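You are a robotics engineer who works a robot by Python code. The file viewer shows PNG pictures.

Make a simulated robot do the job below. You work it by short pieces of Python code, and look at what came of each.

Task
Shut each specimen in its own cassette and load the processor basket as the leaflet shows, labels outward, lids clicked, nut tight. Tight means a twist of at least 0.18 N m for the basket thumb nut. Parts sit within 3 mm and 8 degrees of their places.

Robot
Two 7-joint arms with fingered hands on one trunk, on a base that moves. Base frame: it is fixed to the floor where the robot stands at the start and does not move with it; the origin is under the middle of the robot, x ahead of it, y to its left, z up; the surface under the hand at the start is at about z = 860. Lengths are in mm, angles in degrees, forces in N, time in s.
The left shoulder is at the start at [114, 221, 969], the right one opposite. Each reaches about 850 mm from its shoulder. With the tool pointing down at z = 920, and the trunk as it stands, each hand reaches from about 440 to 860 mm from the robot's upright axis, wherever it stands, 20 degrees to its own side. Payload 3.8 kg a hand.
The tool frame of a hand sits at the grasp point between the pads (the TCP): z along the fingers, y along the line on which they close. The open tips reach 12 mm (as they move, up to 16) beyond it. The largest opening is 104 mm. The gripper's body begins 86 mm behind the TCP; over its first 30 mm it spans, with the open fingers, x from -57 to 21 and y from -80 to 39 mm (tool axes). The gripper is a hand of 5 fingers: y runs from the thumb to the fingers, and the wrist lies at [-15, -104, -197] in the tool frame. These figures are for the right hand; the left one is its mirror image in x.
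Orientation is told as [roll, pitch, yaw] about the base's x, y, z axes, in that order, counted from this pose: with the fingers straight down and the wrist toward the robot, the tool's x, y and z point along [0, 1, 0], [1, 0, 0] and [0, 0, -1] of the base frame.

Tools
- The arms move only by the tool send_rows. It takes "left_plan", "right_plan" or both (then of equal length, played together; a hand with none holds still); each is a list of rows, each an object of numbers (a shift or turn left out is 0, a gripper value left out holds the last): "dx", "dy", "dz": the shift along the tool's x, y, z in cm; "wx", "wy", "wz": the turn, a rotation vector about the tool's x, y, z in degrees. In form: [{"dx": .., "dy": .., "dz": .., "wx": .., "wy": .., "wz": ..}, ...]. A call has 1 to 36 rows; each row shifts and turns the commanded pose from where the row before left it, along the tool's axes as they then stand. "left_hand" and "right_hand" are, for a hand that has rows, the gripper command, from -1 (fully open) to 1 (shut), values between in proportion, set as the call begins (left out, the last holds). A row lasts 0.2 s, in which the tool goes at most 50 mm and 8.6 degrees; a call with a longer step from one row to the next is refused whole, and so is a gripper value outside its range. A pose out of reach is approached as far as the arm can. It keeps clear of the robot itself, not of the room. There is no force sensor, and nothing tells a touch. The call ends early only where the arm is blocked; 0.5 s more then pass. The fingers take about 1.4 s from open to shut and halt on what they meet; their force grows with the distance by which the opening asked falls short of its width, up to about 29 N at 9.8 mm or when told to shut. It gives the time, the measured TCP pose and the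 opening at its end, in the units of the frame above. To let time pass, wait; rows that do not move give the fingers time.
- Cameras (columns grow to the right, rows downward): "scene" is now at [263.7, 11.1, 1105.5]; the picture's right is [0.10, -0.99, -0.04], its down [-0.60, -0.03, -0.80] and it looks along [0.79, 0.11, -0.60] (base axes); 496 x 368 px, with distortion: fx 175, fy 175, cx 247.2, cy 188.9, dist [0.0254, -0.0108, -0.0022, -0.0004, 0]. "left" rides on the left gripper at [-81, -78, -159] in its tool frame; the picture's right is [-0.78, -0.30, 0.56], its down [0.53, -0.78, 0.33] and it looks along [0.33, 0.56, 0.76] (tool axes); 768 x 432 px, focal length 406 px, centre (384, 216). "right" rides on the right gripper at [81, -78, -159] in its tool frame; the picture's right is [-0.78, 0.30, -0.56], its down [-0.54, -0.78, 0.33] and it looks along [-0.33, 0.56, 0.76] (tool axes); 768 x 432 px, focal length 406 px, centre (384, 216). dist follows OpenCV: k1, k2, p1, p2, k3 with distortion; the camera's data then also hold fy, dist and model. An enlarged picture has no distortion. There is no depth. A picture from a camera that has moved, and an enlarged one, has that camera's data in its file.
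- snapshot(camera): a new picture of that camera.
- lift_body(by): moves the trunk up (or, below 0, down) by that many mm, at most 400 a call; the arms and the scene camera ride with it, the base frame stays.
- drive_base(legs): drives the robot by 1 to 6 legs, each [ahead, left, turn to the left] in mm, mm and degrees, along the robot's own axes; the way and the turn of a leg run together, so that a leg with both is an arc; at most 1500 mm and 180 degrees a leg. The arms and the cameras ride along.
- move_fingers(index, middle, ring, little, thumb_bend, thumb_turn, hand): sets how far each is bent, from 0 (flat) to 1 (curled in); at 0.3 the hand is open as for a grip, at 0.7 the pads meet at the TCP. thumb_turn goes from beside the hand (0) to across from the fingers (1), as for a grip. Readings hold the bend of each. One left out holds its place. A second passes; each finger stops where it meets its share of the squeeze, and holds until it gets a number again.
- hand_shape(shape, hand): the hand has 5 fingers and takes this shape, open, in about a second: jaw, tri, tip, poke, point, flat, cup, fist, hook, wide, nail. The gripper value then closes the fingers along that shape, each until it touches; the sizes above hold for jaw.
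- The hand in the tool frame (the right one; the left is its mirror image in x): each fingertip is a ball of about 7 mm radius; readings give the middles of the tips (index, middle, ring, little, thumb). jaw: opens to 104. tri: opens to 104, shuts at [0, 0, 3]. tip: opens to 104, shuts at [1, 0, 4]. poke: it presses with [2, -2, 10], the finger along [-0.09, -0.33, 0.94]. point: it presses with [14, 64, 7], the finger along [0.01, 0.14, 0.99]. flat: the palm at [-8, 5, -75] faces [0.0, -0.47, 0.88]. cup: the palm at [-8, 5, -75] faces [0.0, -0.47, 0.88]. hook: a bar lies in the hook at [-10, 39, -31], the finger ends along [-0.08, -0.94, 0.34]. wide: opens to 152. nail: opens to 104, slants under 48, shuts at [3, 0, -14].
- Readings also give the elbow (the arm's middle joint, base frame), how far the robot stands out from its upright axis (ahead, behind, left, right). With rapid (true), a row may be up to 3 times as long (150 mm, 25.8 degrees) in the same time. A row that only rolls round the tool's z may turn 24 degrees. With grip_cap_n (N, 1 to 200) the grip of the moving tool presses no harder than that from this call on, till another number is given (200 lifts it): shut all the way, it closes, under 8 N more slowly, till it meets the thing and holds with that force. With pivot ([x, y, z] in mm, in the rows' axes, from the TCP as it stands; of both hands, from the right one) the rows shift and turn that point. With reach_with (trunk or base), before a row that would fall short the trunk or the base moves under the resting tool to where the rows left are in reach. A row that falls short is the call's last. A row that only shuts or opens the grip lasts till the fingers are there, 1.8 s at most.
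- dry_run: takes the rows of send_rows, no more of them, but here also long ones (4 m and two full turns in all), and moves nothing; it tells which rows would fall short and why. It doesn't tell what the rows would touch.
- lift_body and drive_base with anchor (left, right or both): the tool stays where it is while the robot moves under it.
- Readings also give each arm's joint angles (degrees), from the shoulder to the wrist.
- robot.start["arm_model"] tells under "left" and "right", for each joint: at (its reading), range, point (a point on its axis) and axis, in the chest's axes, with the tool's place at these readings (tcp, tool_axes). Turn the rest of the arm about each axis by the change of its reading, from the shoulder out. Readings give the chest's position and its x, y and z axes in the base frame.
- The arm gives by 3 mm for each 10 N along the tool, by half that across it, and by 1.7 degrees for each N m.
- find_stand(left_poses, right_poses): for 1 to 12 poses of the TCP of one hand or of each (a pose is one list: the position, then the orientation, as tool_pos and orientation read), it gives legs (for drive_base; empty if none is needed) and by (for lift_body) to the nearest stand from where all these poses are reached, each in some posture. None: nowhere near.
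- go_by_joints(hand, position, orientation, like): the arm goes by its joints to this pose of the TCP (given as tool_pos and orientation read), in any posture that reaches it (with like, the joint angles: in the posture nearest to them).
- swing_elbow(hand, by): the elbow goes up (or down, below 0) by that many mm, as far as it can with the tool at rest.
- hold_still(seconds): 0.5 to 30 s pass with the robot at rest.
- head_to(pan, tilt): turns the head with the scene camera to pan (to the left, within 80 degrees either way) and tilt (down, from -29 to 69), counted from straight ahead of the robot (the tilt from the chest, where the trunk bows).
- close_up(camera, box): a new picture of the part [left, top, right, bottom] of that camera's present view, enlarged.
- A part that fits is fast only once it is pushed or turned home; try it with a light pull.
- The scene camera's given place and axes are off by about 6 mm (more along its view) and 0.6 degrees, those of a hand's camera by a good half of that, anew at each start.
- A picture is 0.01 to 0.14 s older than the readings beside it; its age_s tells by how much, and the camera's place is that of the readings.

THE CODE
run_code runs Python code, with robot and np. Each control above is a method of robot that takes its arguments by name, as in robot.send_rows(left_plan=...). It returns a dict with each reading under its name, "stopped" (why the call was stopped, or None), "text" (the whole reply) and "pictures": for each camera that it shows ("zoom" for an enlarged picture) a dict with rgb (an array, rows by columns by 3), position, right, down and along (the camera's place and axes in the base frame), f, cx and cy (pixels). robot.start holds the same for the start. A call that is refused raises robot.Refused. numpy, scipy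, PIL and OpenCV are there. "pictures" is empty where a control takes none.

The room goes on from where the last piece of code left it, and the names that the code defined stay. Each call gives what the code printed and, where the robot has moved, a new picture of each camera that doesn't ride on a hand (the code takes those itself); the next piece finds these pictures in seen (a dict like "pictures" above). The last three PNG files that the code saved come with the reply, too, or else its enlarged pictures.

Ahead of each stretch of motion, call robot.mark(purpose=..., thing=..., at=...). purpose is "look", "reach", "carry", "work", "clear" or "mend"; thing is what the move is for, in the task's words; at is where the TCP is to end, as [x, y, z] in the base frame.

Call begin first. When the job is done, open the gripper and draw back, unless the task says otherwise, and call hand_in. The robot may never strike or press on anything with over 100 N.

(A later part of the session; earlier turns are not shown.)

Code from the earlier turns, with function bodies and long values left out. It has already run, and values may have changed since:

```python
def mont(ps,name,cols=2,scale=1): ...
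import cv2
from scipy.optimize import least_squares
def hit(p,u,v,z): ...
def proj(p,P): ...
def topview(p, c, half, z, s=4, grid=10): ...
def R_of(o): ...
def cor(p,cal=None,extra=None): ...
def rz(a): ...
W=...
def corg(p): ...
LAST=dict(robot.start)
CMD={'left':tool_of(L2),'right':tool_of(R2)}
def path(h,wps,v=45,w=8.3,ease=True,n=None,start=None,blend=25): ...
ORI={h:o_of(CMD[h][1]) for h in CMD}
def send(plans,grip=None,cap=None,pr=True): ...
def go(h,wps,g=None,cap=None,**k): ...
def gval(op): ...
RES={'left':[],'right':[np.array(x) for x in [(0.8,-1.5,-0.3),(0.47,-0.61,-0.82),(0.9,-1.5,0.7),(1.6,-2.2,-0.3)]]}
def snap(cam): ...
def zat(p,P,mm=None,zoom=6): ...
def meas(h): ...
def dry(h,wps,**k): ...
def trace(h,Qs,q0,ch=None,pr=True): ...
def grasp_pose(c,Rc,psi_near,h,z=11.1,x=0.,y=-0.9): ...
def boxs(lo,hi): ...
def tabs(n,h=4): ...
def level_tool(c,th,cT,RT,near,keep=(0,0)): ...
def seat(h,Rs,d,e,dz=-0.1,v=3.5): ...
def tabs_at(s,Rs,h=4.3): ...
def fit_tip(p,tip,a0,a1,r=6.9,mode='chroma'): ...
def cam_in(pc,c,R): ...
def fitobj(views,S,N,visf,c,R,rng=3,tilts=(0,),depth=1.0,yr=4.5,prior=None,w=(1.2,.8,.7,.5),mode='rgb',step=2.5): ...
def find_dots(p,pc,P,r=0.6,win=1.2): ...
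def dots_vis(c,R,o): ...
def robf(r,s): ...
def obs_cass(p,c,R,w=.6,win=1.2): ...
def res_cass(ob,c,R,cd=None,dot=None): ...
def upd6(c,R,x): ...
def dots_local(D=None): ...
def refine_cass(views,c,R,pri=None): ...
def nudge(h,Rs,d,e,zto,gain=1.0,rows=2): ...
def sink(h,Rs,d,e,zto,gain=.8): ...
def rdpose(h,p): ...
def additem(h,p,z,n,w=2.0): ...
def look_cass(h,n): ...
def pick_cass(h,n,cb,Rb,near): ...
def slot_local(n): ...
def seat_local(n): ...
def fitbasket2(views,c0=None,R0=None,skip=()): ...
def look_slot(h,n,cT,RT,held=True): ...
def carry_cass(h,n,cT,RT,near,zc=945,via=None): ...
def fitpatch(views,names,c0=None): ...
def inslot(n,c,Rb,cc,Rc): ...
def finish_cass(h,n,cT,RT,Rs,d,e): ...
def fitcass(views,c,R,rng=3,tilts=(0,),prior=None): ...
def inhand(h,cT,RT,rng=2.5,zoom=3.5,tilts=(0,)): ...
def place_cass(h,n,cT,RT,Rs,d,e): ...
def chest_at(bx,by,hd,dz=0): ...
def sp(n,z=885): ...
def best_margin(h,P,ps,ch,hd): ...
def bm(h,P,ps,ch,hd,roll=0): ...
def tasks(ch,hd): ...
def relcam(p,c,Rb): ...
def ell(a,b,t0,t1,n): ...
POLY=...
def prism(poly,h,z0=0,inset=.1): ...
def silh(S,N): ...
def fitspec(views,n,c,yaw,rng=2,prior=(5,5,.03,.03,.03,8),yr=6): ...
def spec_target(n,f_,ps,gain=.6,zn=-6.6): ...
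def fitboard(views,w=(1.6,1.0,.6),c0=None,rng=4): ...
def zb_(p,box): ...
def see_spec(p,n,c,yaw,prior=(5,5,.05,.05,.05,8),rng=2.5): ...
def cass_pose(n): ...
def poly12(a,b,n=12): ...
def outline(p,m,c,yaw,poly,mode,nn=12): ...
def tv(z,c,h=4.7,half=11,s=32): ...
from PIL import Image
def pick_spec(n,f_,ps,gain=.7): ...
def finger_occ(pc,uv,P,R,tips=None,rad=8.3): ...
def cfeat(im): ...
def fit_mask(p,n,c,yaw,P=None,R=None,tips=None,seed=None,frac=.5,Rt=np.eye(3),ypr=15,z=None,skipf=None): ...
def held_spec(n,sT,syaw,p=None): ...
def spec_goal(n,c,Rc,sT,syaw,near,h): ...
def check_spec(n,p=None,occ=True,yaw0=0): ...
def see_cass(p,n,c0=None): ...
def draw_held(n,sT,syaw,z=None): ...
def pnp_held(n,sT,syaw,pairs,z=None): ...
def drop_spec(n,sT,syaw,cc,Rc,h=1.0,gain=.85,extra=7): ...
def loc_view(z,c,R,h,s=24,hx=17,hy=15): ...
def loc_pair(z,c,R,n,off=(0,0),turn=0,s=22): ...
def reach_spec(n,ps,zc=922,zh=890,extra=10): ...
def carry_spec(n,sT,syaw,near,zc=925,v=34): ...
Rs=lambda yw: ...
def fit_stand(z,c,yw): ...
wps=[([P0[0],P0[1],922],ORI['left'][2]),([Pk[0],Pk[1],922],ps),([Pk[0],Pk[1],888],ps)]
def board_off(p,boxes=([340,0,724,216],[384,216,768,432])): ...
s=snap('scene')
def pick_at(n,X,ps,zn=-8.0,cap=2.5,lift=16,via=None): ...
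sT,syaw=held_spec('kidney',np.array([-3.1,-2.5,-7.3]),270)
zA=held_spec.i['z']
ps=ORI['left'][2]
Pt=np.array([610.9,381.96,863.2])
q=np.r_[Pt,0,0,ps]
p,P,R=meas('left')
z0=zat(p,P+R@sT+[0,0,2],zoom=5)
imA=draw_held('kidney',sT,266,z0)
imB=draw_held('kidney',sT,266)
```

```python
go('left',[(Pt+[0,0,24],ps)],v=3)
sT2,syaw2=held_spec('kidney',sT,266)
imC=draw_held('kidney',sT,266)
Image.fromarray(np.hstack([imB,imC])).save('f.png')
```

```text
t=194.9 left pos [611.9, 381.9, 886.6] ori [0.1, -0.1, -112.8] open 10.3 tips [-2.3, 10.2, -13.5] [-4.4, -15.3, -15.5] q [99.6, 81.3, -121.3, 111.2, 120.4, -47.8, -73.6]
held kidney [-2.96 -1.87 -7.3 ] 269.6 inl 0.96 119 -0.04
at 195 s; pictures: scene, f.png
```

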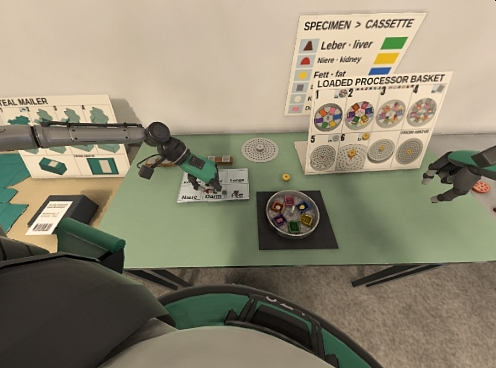

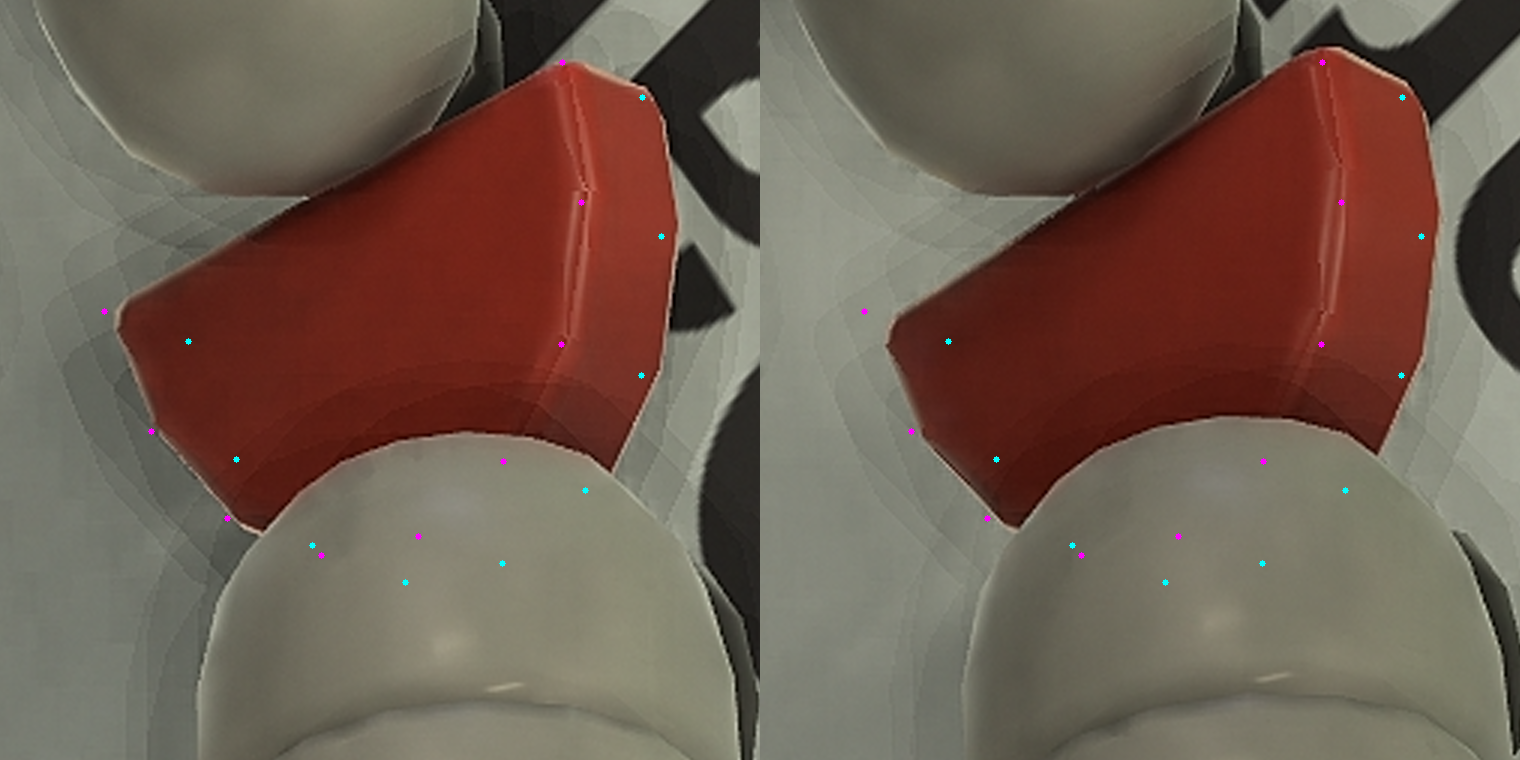

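```python
P,R=CMD['left'];z=held_spec.i['z'];pc=corg(z);c=P+R@sT;R0=rz(ORI['left'][2]+266)
V=np.r_[np.c_[POLY['kidney'],np.full(9,.25)],np.c_[POLY['kidney'],np.full(9,4.75)]]
u=proj(pc,V@R0.T+c)*3+1;m=u[9:].mean(0).astype(int);o=np.array([max(m[0]-380,0),max(m[1]-380,0)]);u=u-o
mod=[(104,311),(151,431),(227,518),(562,62),(642,97),(581,202),(561,344),(661,236),(641,375)]
idx=[int(np.linalg.norm(u-a,axis=1).argmin()) for a in mod];print(idx)
A=np.array([(105,312),(145,424),(232,522),(562,52),(641,85),(575,180),(555,328),(666,216),(650,362)],float)
B=np.array([(120,315),(155,425),(245,527),(575,62),(650,95),(590,190),(570,338),(677,222),(660,368)],float)
C=np.array([(132,333),(163,435),(248,527),(570,47),(652,87),(581,167),(566,314),(678,207),(662,353)],float)
for nm,D in (('B',B),('C',C)):
    obs=u[idx]+D-A
    def f(x):
        c2,R2=upd6(c,R0,x);return np.r_[((proj(pc,V[idx]@R2.T+c2)*3+1-o)-obs).ravel()/2.5,x[2]/1.5]
    so=least_squares(f,np.zeros(6));c2,R2=upd6(c,R0,so.x)
    print(nm,'centre shift (tool)',R.T@(c2+R2@[0,0,2.5]-c-[0,0,2.5]),'rot (tool)',R.T@so.x[3:],'rms',np.sqrt(np.mean(so.fun**2))*2.5,np.sqrt(np.diag(np.linalg.inv(so.jac.T@so.jac))))
z6=zat(held_spec.p,P+R@[-3,0,-9],zoom=6)
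Image.fromarray((255*(cv2.resize(np.asarray(z6['rgb']).astype(np.uint8),None,fx=2,fy=2,interpolation=cv2.INTER_CUBIC)/255.)**.6).astype(np.uint8)).save('f.png')
```

```text
[9, 10, 11, 17, 8, 16, 15, 7, 6]
B centre shift (tool) [0.51 0.47 1.59] rot (tool) [-1.14  0.59  0.45] rms 1.5146065268233366 [0.17 0.42 0.58 0.62 0.55 0.3 ]
C centre shift (tool) [-0.11  0.05  0.76] rot (tool) [ 4.43 -0.89 -2.84] rms 2.0887088908015365 [0.17 0.41 0.57 0.58 0.5  0.3 ]
at 195 s; pictures: f.png
```

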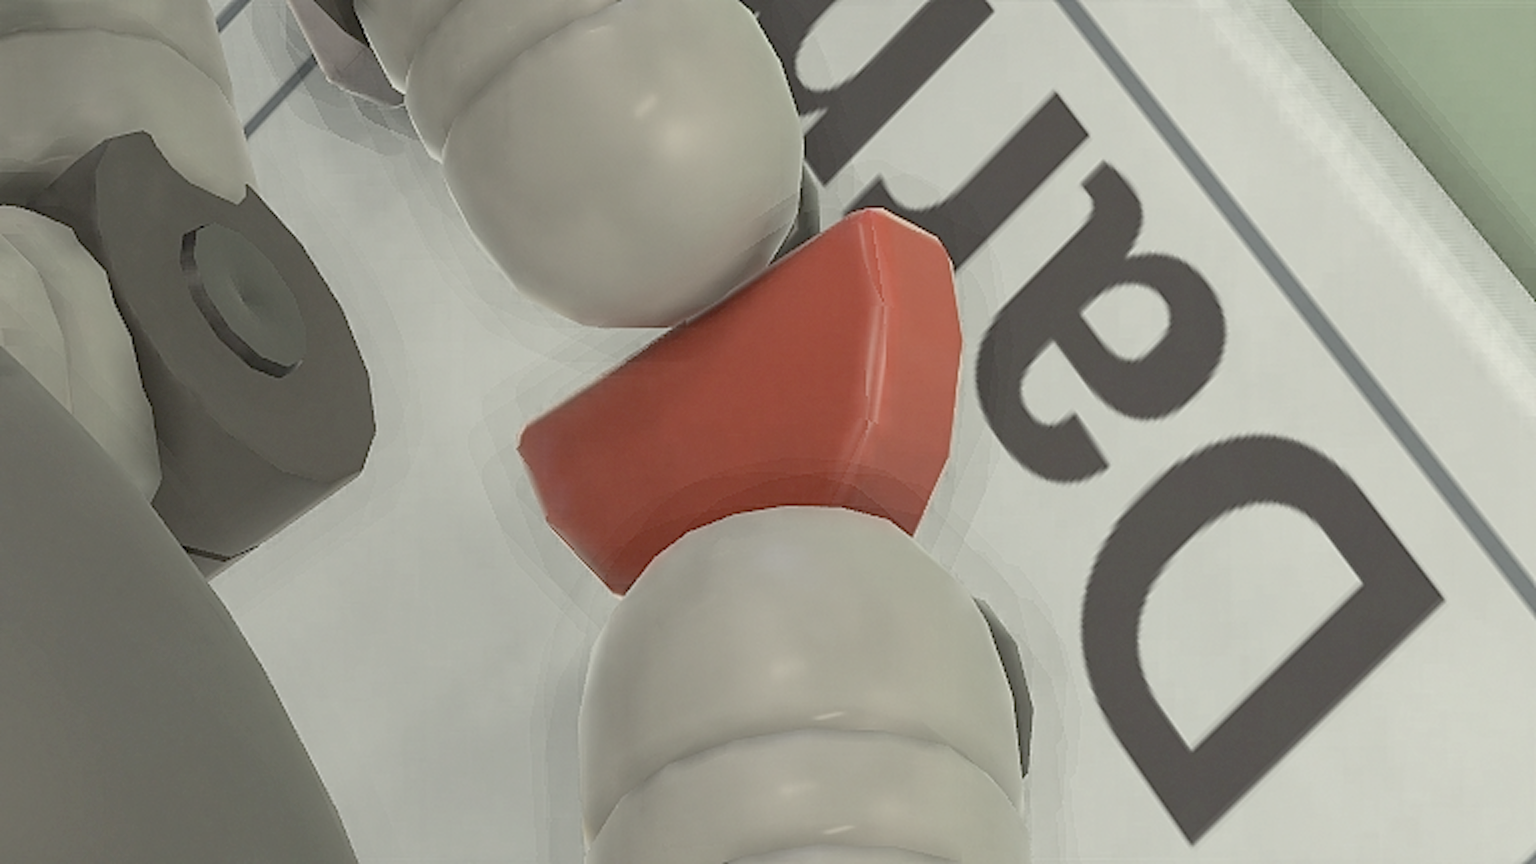

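```python
sT,syaw=sT2,syaw2
Pt,ps=spec_goal('kidney',*cass_pose('yellow'),sT,syaw,-40,5);print(Pt,ps)
s=snap('scene');print([np.round(hit(cor(s),uv,864)) for uv in ((257,191),(321,190),(338,249),(259,250))])
wps=[([462,252,893],-48.)]
dry('left',wps,v=40)
robot.mark(purpose='carry',thing='kidney specimen',at=[round(float(x)) for x in Pt-[0,0,4]])
go('left',wps,v=40,w=8.4)
p,P,R=meas('left');z0=zat(p,P+R@sT+[0,0,2],zoom=5)
imD=draw_held('kidney',np.array([-2.17,-1.65,-7.3]),266,z0)
Image.fromarray(np.hstack([imC,imD])).save('f.png')
```

```text
[464.64 103.35 878.82] -39.530403782874714
Traceback (most recent call last):
  File "code151", line 3, in <module>
    s=snap('scene');print([np.round(hit(cor(s),uv,864)) for uv in ((257,191),(321,190),(338,249),(259,250))])
                                    ~~~^^^^^^^^^^^^^^^
TypeError: hit() missing 1 required positional argument: 'z'
at 195 s; pictures: none, as the robot has not moved
```

```python
print([np.round(hit(cor(s),*uv,864)) for uv in ((257,191),(321,190),(338,249),(259,250))])
wps=[([462,245,893],-48.)]
dry('left',wps,v=40)
robot.mark(purpose='carry',thing='kidney specimen',at=[round(float(x)) for x in Pt-[0,0,4]])
go('left',wps,v=40,w=8.4)
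p,P,R=meas('left');z0=zat(p,P+R@sT+[0,0,2],zoom=5)
imD=draw_held('kidney',np.array([-2.17,-1.65,-7.3]),266,z0)
Image.fromarray(np.hstack([imC,imD])).save('f.png')
```

```text
[array([603., 220., 864.]), array([565.,   4., 864.]), array([368.,  43., 864.]), array([404., 257., 864.])]
left 10 rows: every row is in reach
t=197.5 left pos [462.3, 245.1, 892.7] ori [-0.1, 0.0, -48.1] open 9.5 tips [-3.3, 12.1, -13.0] [-3.0, -12.2, -14.7] q [78.9, 54.1, -110.9, 143.8, 20.2, -72.7, 86.3]
at 197 s; pictures: scene, f.png
```

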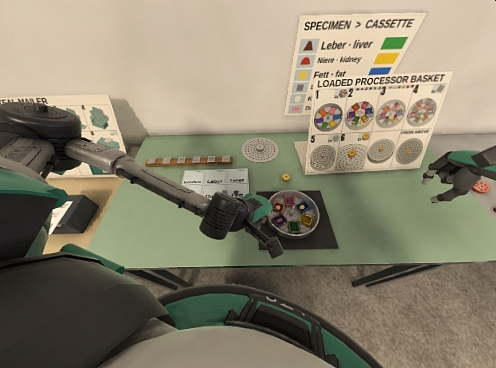

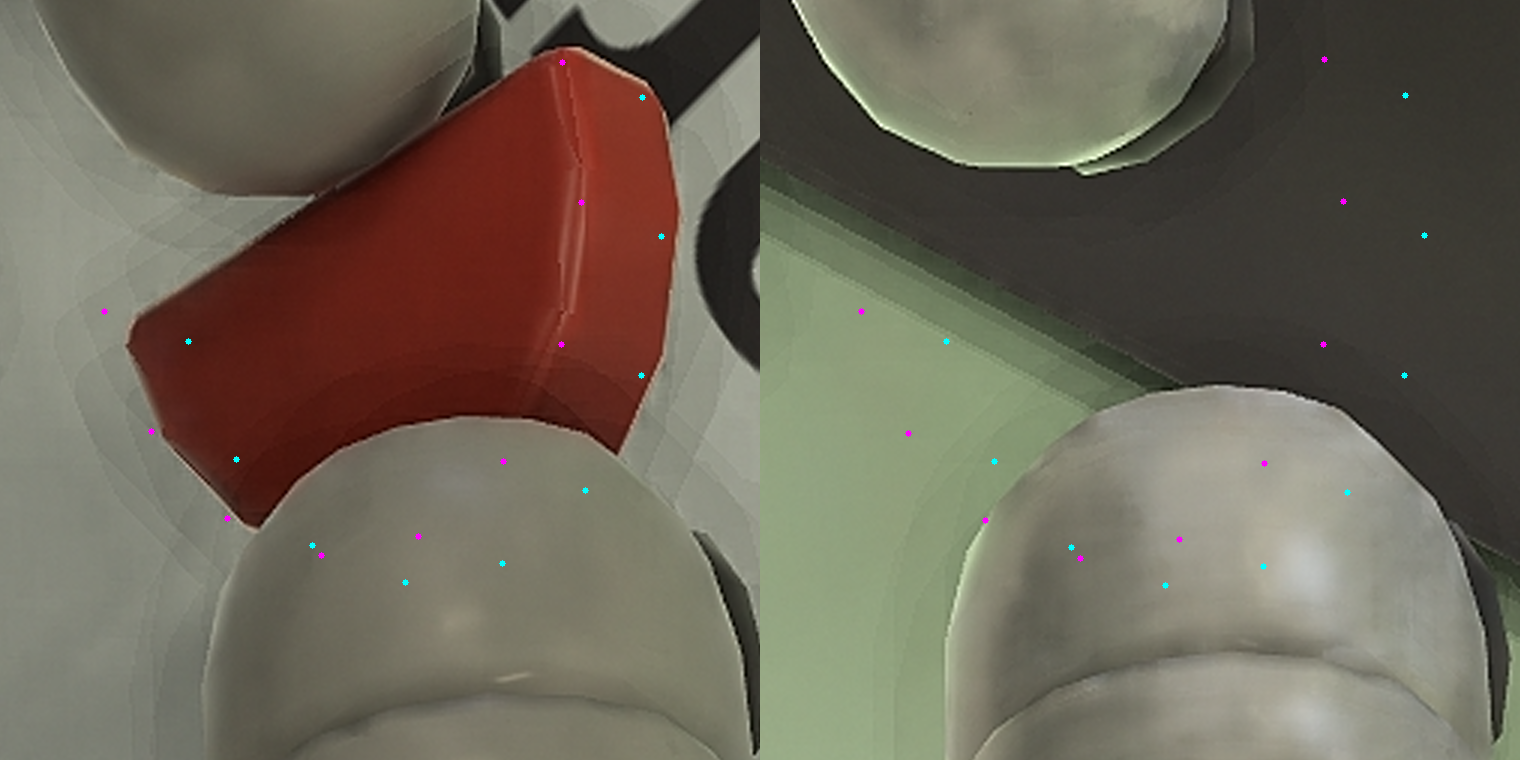

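```python
s=snap('scene');zs=zat(s,[540,310,865],zoom=4);pr=snap('right')
mont([zs,p,pr],'g.png',2)
```

```text
at 197 s; pictures: g.png
```

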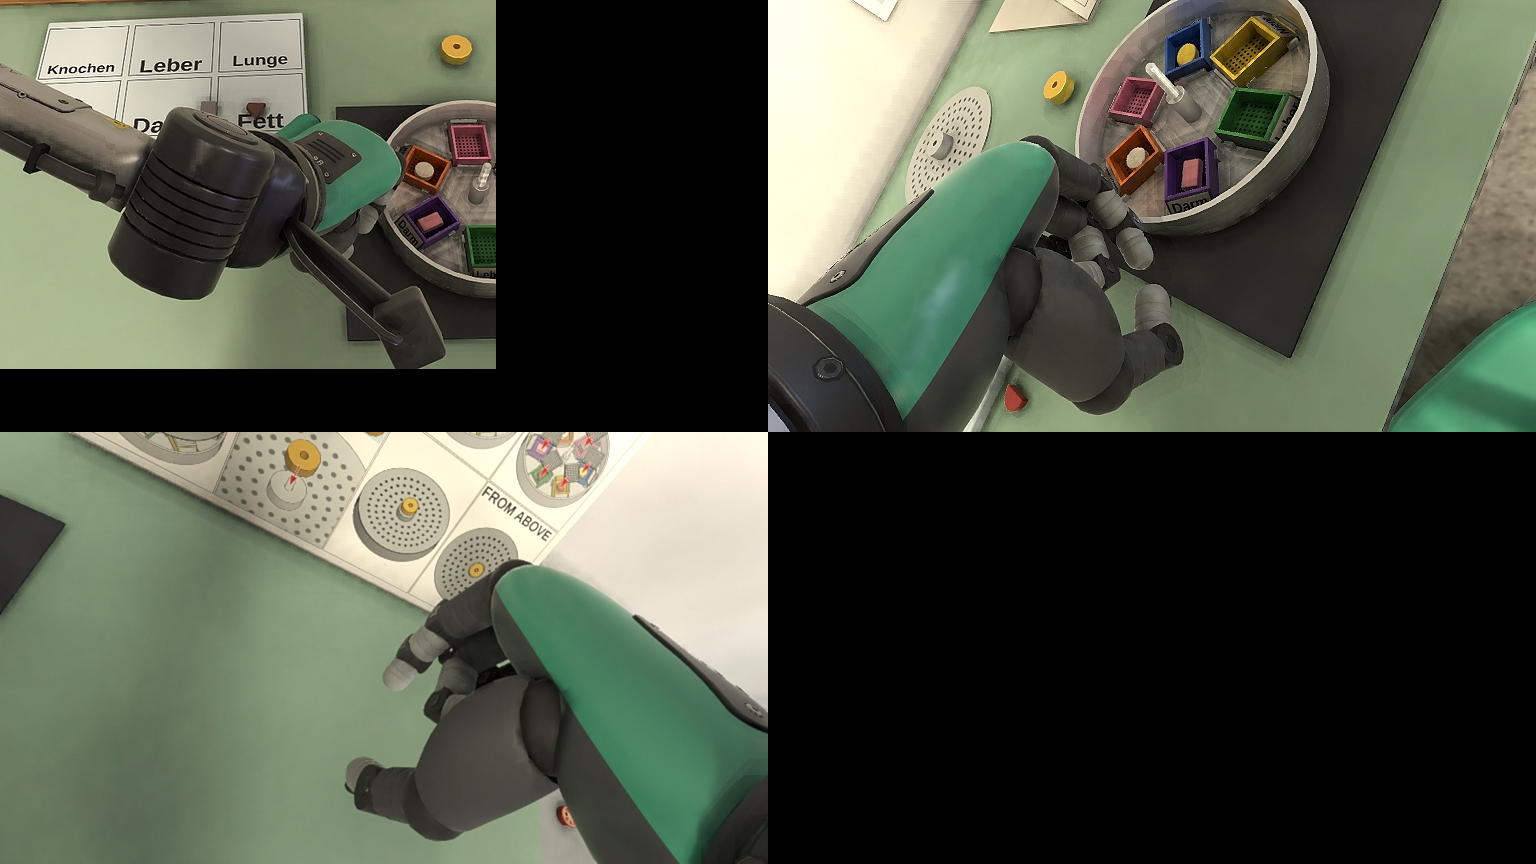

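```python
zt_=float(W['zt'][0]);Xk=hit(corg(p),1016-768,398,zt_+2.5);print(Xk)
zk=zat(p,Xk,zoom=6)
mont([zk,topview(corg(zk),Xk,25,zt_+4.8,s=12)],'g.png',2)
```

```text
[564.34 338.31 863.3 ]
at 197 s; pictures: g.png
```

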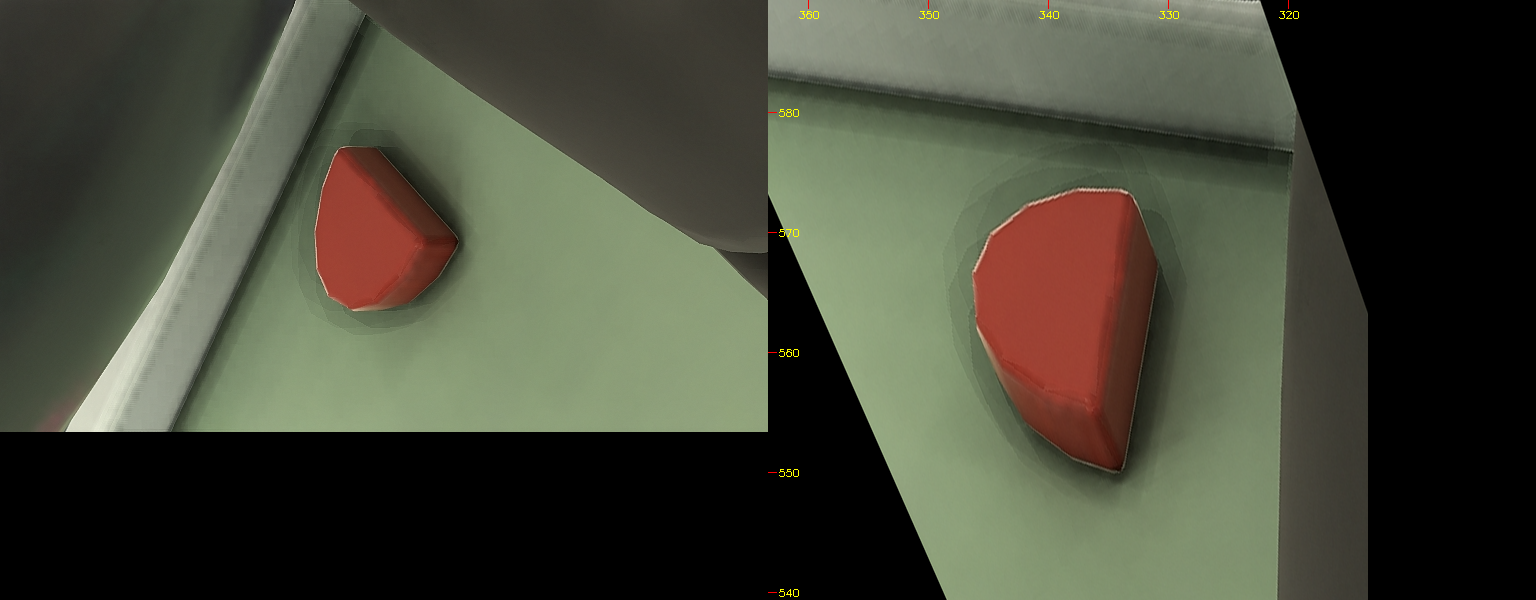

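```python
P,R=CMD['left'];pc=corg(z0);c=P+R@np.array([-2.17,-1.65,-7.3])
u=proj(pc,np.c_[POLY['kidney'],np.full(9,4.75)]@rz(ORI['left'][2]+266).T+c)*3+1;m=u.mean(0).astype(int);o=np.array([max(m[0]-380,0),max(m[1]-380,0)])
def ballfit(pts,zz,y0):
    uv=(np.array(pts,float)-[760,0]+o-1)/3
    d=np.array([(pc['along']+pc['right']*(a-pc['cx'])/pc['f']+pc['down']*(b-pc['cy'])/pc['f']) for a,b in uv]);d/=np.linalg.norm(d,axis=1,keepdims=True)
    def f(x):
        v=P+R@[x[0],x[1],zz]-pc['position'];return np.linalg.norm(np.cross(d,v),axis=1)-x[2]
    so=least_squares(f,[-3,y0,7]);return so.x,np.std(so.fun)
print(ballfit([(790,0),(830,70),(880,127),(965,165),(1060,167),(1150,130),(1215,55),(1228,0)],-13.25,11))
print(ballfit([(965,555),(1035,465),(1095,412),(1160,390),(1240,385),(1340,408),(1435,497),(1470,575)],-14.9,-13))
print(LAST['left_fingertips'])
cc,yw,i=fit_mask(p,'kidney',np.array([565.5,340.5,zt_]),170,z=zk);print(cc,yw,i['inl'],i['grow'],RES['left'][-2:])
mont([i['im']],'g.png')
```

```text
(array([-3.44, 12.28,  7.04]), np.float64(0.10175853027333377))
(array([ -3.34, -12.66,   7.65]), np.float64(0.09293310434916337))
[[-3.3, 12.1, -13.0], [8.2, -4.6, -48.5], [25.1, -7.1, -55.3], [37.1, -8.2, -62.5], [-3.0, -12.2, -14.7]]
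[565.16 340.35 860.8 ] 170.72303131964384 1.0 0.15 [array([0.17, 0.4 , 0.18]), array([ 0.3,  0.1, -0.3])]
at 197 s; pictures: g.png
```

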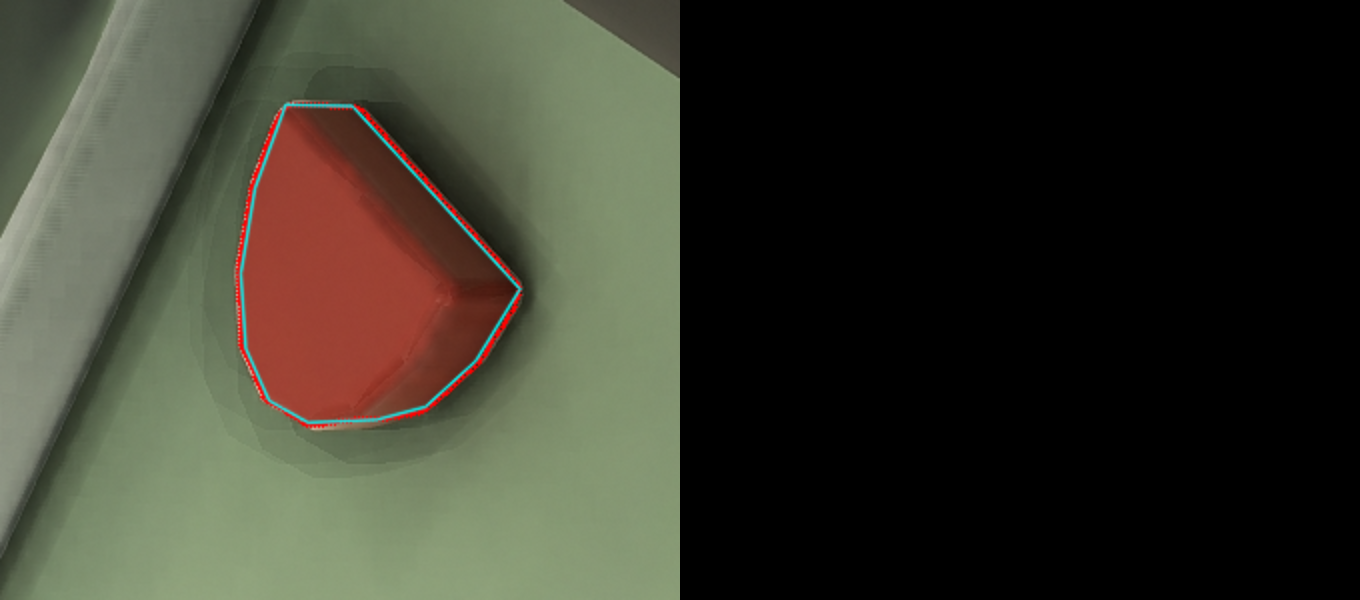

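```python
NAILC=np.array([-3.4,-1.0]);Xk=np.array([565.2,340.4,zt_]);ps=170.7-270
Pt=Xk-R_of([0,0,ps])@[*NAILC,-7]
wps=[([Pt[0],Pt[1],885],ps),(Pt+[0,0,12],ps)]
dry('left',wps,v=35,blend=12)
robot.mark(purpose='mend',thing='kidney specimen',at=[round(float(x)) for x in Pt])
go('left',wps,g=gval(21),cap=4,v=35,blend=12)
L,P,R=meas('left')
mont([L,zat(L,Xk,zoom=4)],'g.png')
print(RES['left'][-2:])
```

```text
left 8 rows: every row is in reach
t=199.6 left pos [568.5, 339.3, 863.0] ori [0.0, 0.1, -99.4] open 19.9 tips [-2.2, 18.1, -13.5] [-3.4, -18.4, -14.8] q [96.0, 79.1, -124.0, 121.5, 99.6, -31.2, -42.3]
[array([-1.81,  1.22, -1.87]), array([ 0.11,  0.44, -2.8 ])]
at 200 s; pictures: scene, g.png
```

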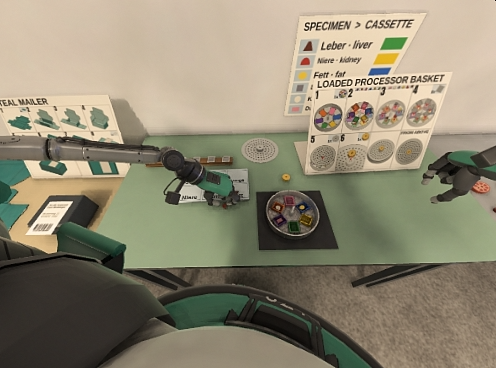

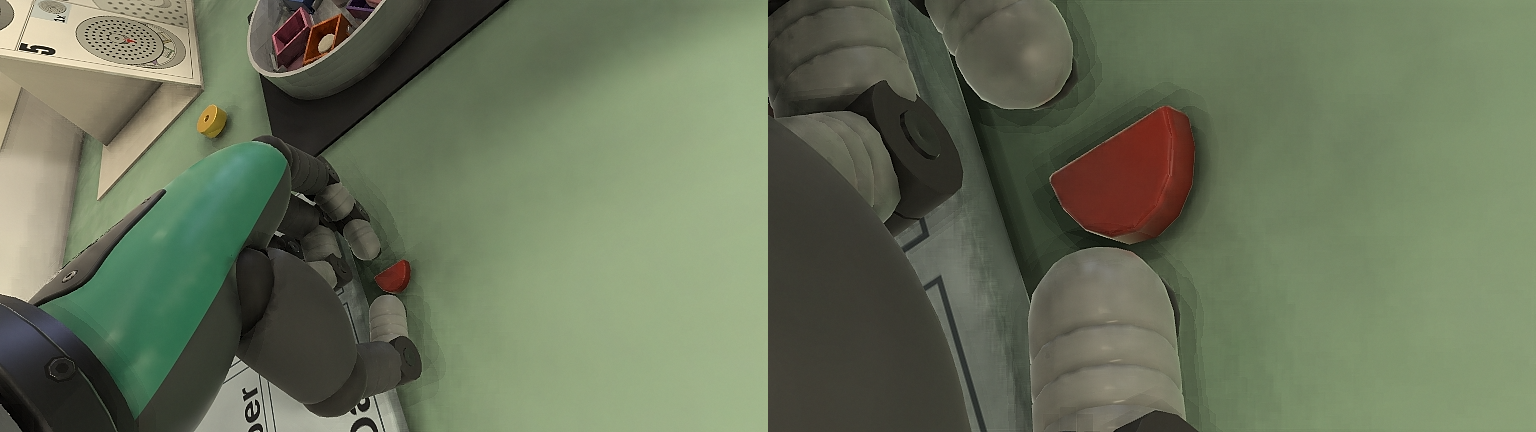

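```python
X0=np.array([565.2,340.4,zt_])-np.mean(RES['left'][-2:],0)
cc,yw,i=fit_mask(L,'kidney',X0,170.7,P,R);print(cc,yw,i['inl'],i['grow'],R.T@(cc-P))
ps=yw-270;Pt=cc-R_of([0,0,ps])@[*NAILC,-7.3]
go('left',[(Pt,ps)],v=5)
L,P,R=meas('left');print(RES['left'][-2:])
c1,yw1,i=fit_mask(L,'kidney',P+R@[*NAILC,-6.8],yw,P,R);print('in tool',R.T@(c1-P),yw1-ps,i['inl'],i['grow'])
mont([i['im'],i['z']],'g.png')
```

```text
[563.8  338.33 863.13] 170.45031331701549 0.9369747899159664 0.08 [-4.45  1.26  2.67]
t=200.6 left pos [566.9, 337.2, 854.0] ori [0.1, 0.1, -99.3] open 19.9 tips [-2.2, 18.1, -13.5] [-3.4, -18.4, -14.8] q [94.8, 77.7, -124.2, 120.4, 99.3, -29.7, -42.1]
[array([-1.49,  1.12,  1.25]), array([-0.09,  0.42, -1.83])]
in tool [-4.71 -1.07 -6.8 ] 270.05334199750325 0.9020408163265307 0.05
at 201 s; pictures: scene, g.png
```

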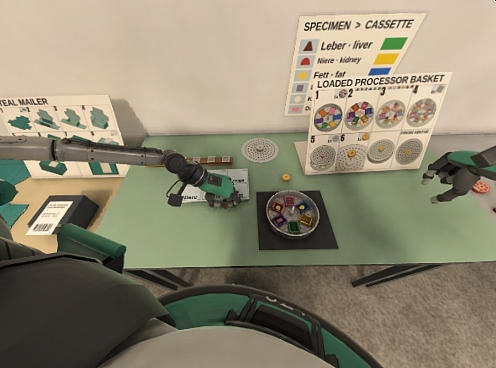

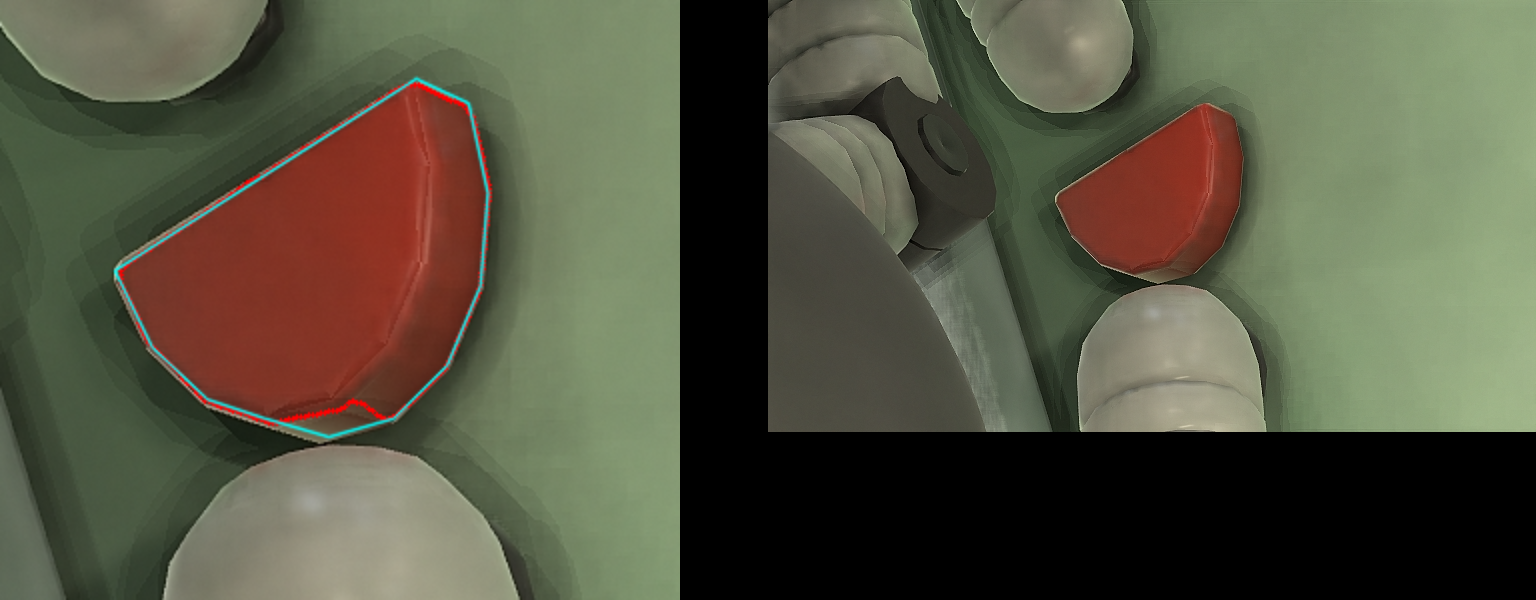

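```python
zprev=i['z']
Pt=Pt+R@[-.8,0,1.6]
go('left',[(Pt,ps)],v=5)
L,P,R=meas('left');print(RES['left'][-2:])
c1,yw1,i=fit_mask(L,'kidney',P+R@[*NAILC,-6.8],yw,P,R);print('in tool',R.T@(c1-P),yw1-ps,i['inl'],i['grow'])
a=np.asarray(zprev['rgb']).astype(np.uint8);b=np.asarray(i['z']['rgb']).astype(np.uint8)
Image.fromarray(cv2.resize(np.dstack([a[...,0],b[...,0],b[...,0]]),None,fx=2,fy=2)).save('g.png')
```

```text
t=201.3 left pos [565.7, 336.6, 852.4] ori [0.1, 0.1, -99.4] open 20.0 tips [-2.6, 16.7, -13.9] [-3.4, -18.4, -14.8] q [94.6, 77.7, -124.3, 120.5, 99.1, -29.5, -42.1]
[array([-0.65,  1.34,  0.36]), array([-0.5 , -0.32, -1.83])]
in tool [-3.46 -0.74 -6.8 ] 270.1689332757794 0.9020408163265307 0.08
at 201 s; pictures: scene, g.png
```

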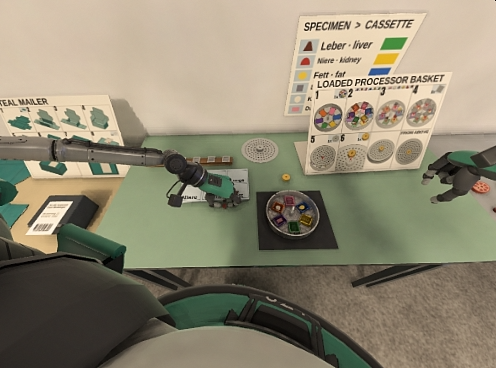

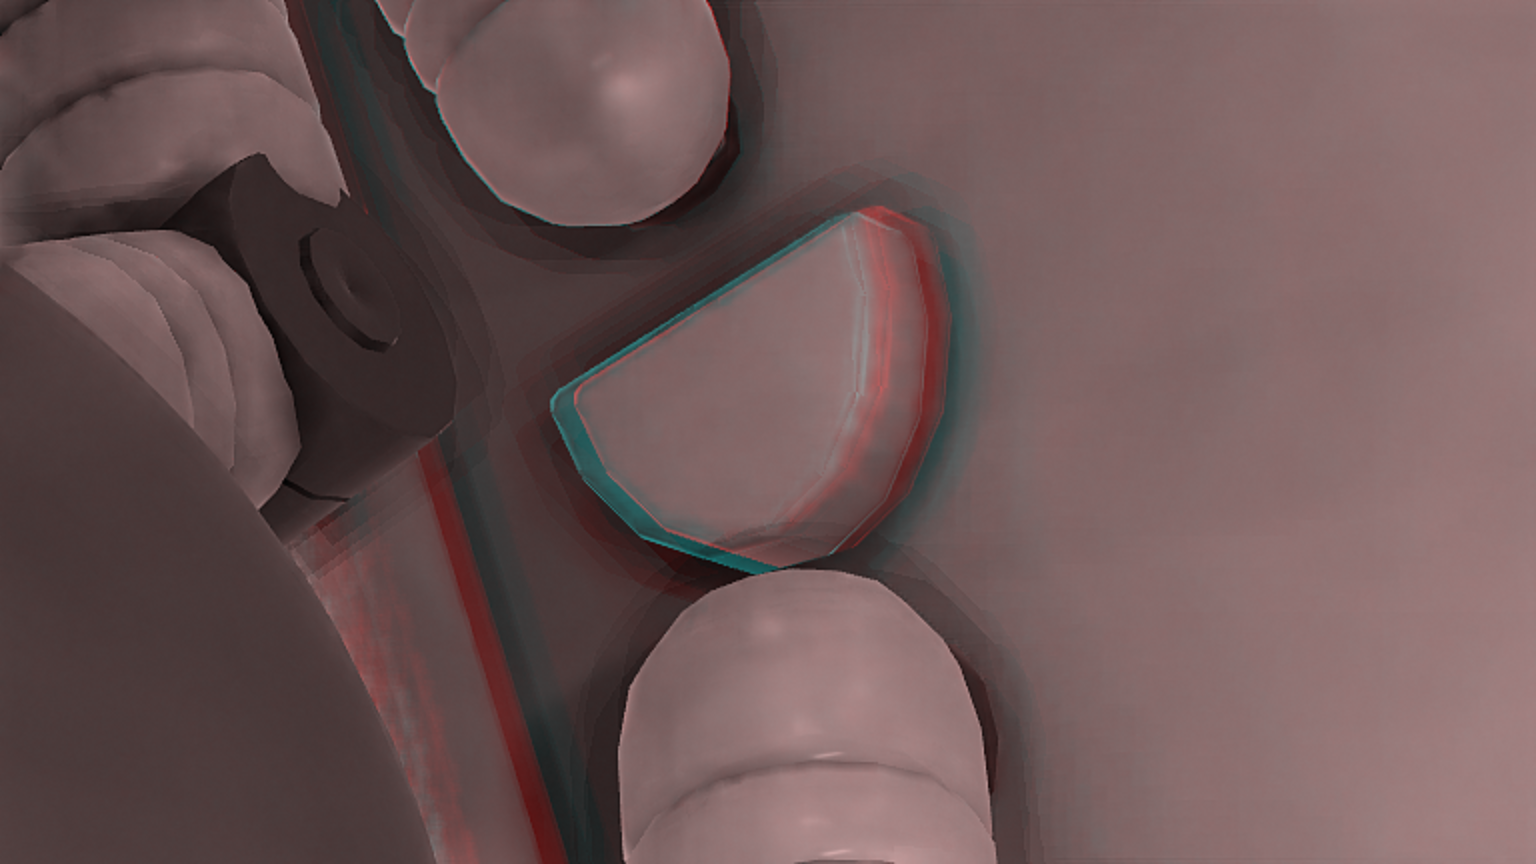

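```python
q=np.r_[Pt+[0,0,.4],0,0,ps];send({'left':[q]*3},{'left':1},cap=1.5)
sT,syaw=held_spec('kidney',np.array([-3.4,-1.8,-6.8]),270)
imA=draw_held('kidney',sT,syaw);Image.fromarray(imA).save('g.png')
```

```text
t=202.7 left pos [567.2, 339.1, 854.4] ori [0.1, 0.1, -99.3] open 8.5 tips [-2.8, 9.6, -12.6] [-1.7, -14.3, -15.5] q [94.7, 77.9, -124.2, 120.6, 99.2, -29.7, -42.1]
held kidney [-3.85 -1.87 -6.8 ] 268.3 inl 0.82 143 0.01
at 203 s; pictures: scene, g.png
```

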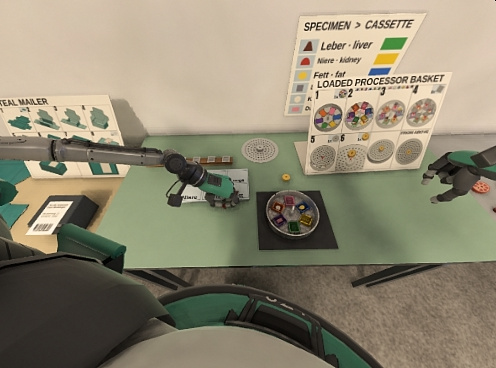

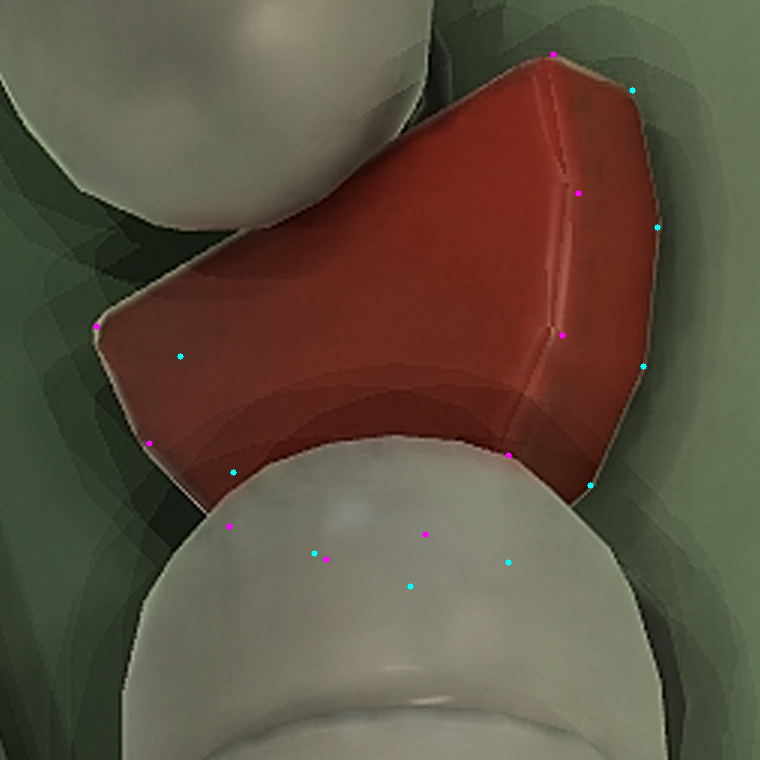

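```python
P0=CMD['left'][0]
wps=[(P0+[0,0,7],ps),([500,280,861],-42.)]
dry('left',wps,v=40,w=8.4,blend=4)
robot.mark(purpose='carry',thing='kidney specimen',at=[465,103,875])
go('left',wps,v=40,w=8.4,blend=4)
p,P,R=meas('left');z0=zat(p,P+R@sT+[0,0,2],zoom=5)
imB=draw_held('kidney',sT,syaw,z0)
Image.fromarray(np.hstack([imA,imB])).save('g.png')
```

```text
left 9 rows: every row is in reach
t=205.0 left pos [498.9, 280.0, 859.9] ori [-0.3, 0.0, -42.0] open 0.0 tips [-3.8, 4.2, -13.2] [-1.7, -8.2, -15.1] q [72.3, 63.3, -110.0, 140.9, 13.8, -67.2, 85.9]
at 205 s; pictures: scene, g.png
```

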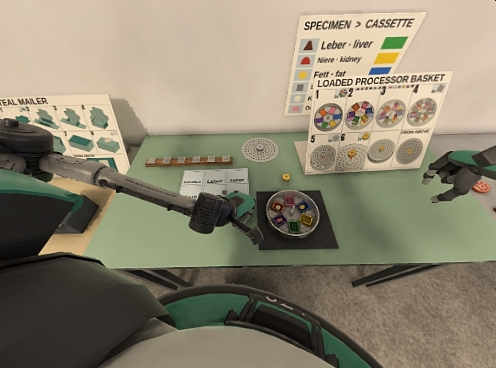

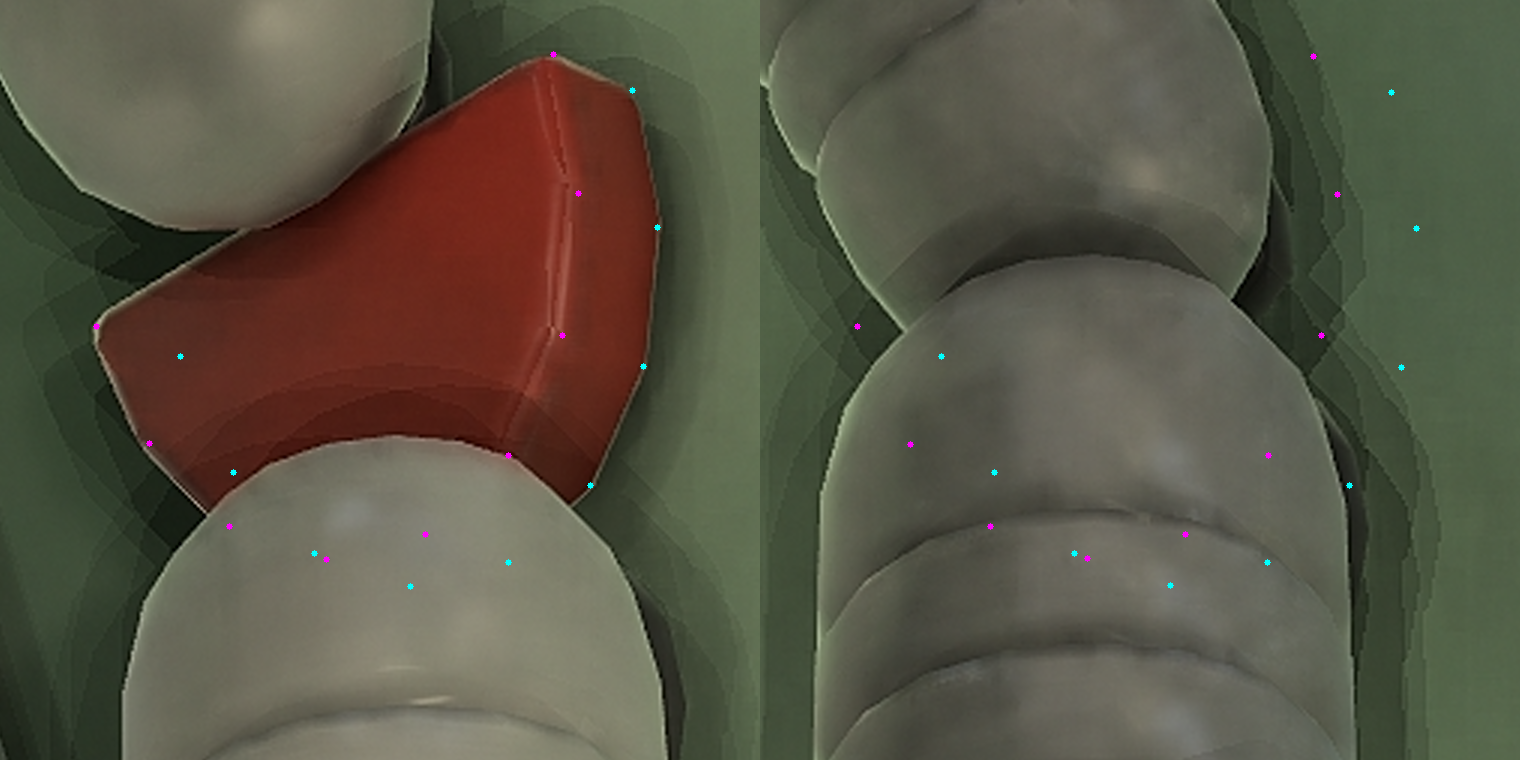

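```python
s=snap('scene');zs=zat(s,[540,310,865],zoom=4)
mont([zs,p],'g.png',2)
```

```text
at 205 s; pictures: g.png
```

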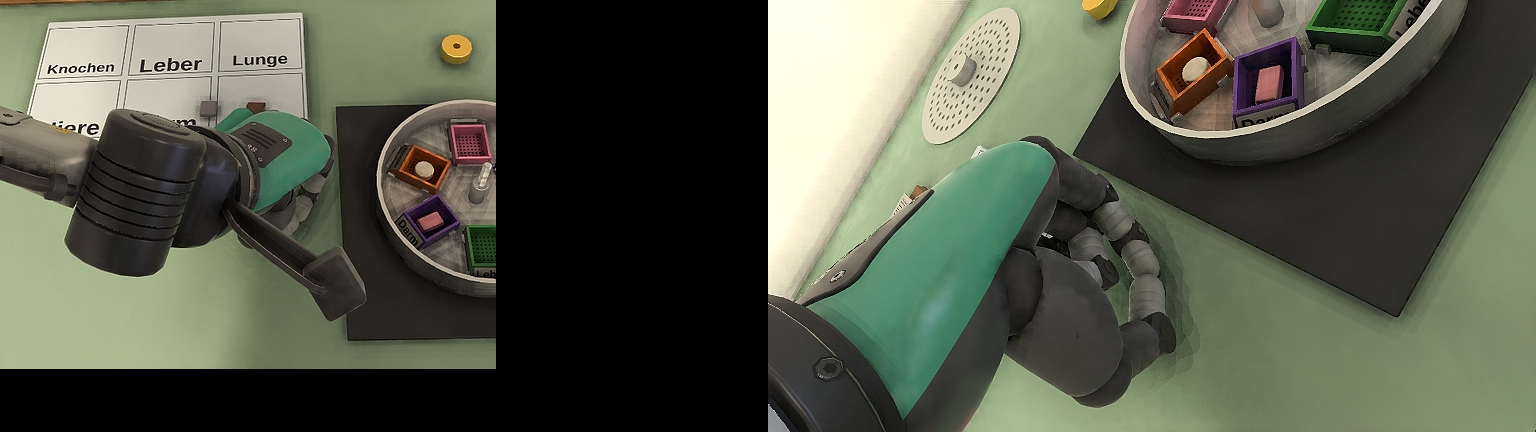

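```python
P0=CMD['left'][0]
wps=[(P0+[0,0,30],-42.),([565,335,897],-70.)]
dry('left',wps,v=35,blend=10)
robot.mark(purpose='mend',thing='kidney specimen',at=[565,335,897])
go('left',wps,g=gval(21),cap=4,v=35,blend=10)
p,P,R=meas('left');s=snap('scene');zs=zat(s,[540,310,865],zoom=4)
mont([zs,p],'g.png',2)
```

```text
left 6 rows: every row is in reach
t=206.6 left pos [565.9, 335.0, 897.0] ori [0.0, -0.1, -70.0] open 20.9 tips [-2.1, 17.9, -13.8] [-1.7, -18.7, -14.7] q [83.8, 86.5, -108.6, 135.6, 55.0, -35.4, 21.3]
at 207 s; pictures: scene, g.png
```

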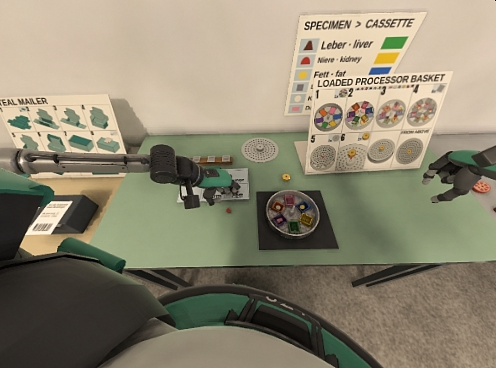

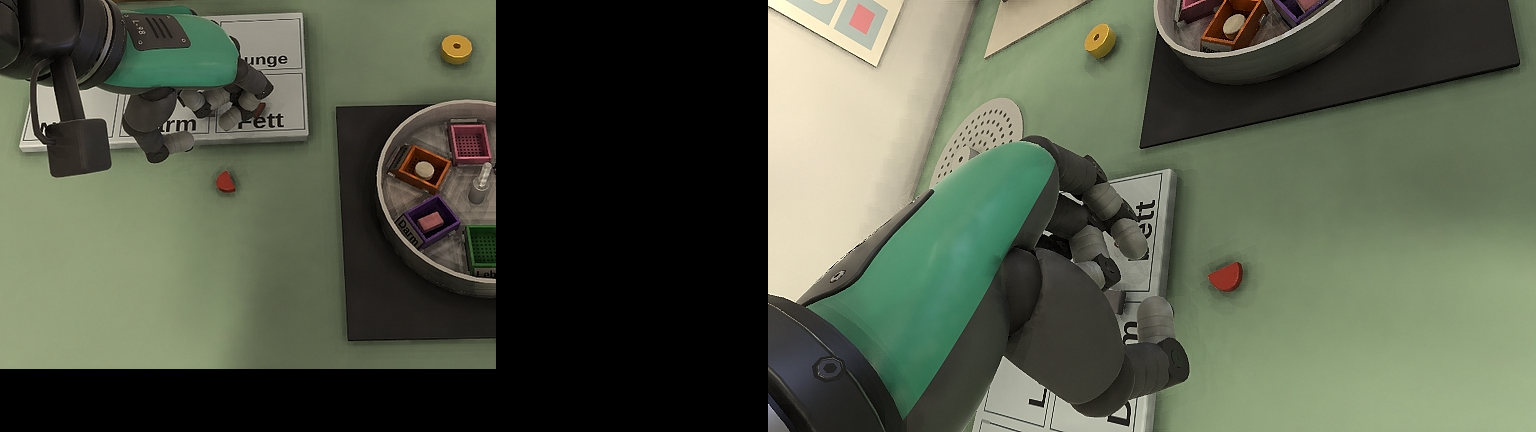

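```python
Xk=hit(corg(p),1226-768,276,zt_+2.5);Xk[2]=zt_
cc,yw,i=fit_mask(p,'kidney',Xk,190);print(cc,yw,i['inl'],i['grow'],RES['left'][-2:])
mont([i['im']],'g.png')
for q0,P0,o0,w in (([94.7,77.9,-124.2,120.6,99.2,-29.7,-42.1],[566,337,854.6],-99.5,[([566,337,861.6],-99.5),([500,280,861],-42.)]),):
    Qs=path('left',w,v=40,w=8.4,blend=4,start=(np.array(P0),np.array([0,0,o0])));out,ms=trace('left',Qs,q0);print(np.c_[np.round(Qs)[:,[0,1,2,5]],np.round(out)])
```

```text
[542.63 327.79 860.8 ] 194.2194484141167 0.9559471365638766 0.1 [array([-2.05,  0.29,  0.98]), array([0.9, 0. , 0. ])]
left margins [21, 17, 13, 10, 7, 5, 4, 3, 3] end [ 46.  65. -84. 141.  13. -70.  75.]
[[ 562.  334.  862.  -96.   86.   80. -114.  123.   91.  -31.  -33.]
 [ 554.  326.  861.  -89.   79.   81. -108.  127.   75.  -30.  -12.]
 [ 545.  319.  861.  -81.   72.   81. -103.  131.   58.  -31.    9.]
 [ 536.  311.  861.  -73.   66.   79.  -98.  134.   43.  -35.   28.]
 [ 527.  304.  861.  -66.   60.   77.  -93.  137.   31.  -41.   44.]
 [ 519.  296.  861.  -58.   55.   74.  -90.  139.   23.  -49.   57.]
 [ 510.  289.  861.  -51.   51.   70.  -87.  140.   17.  -59.   66.]
 [ 503.  283.  861.  -45.   48.   67.  -85.  141.   14.  -66.   72.]
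 [ 500.  280.  861.  -42.   46.   65.  -84.  141.   13.  -70.   75.]]
at 207 s; pictures: g.png
```

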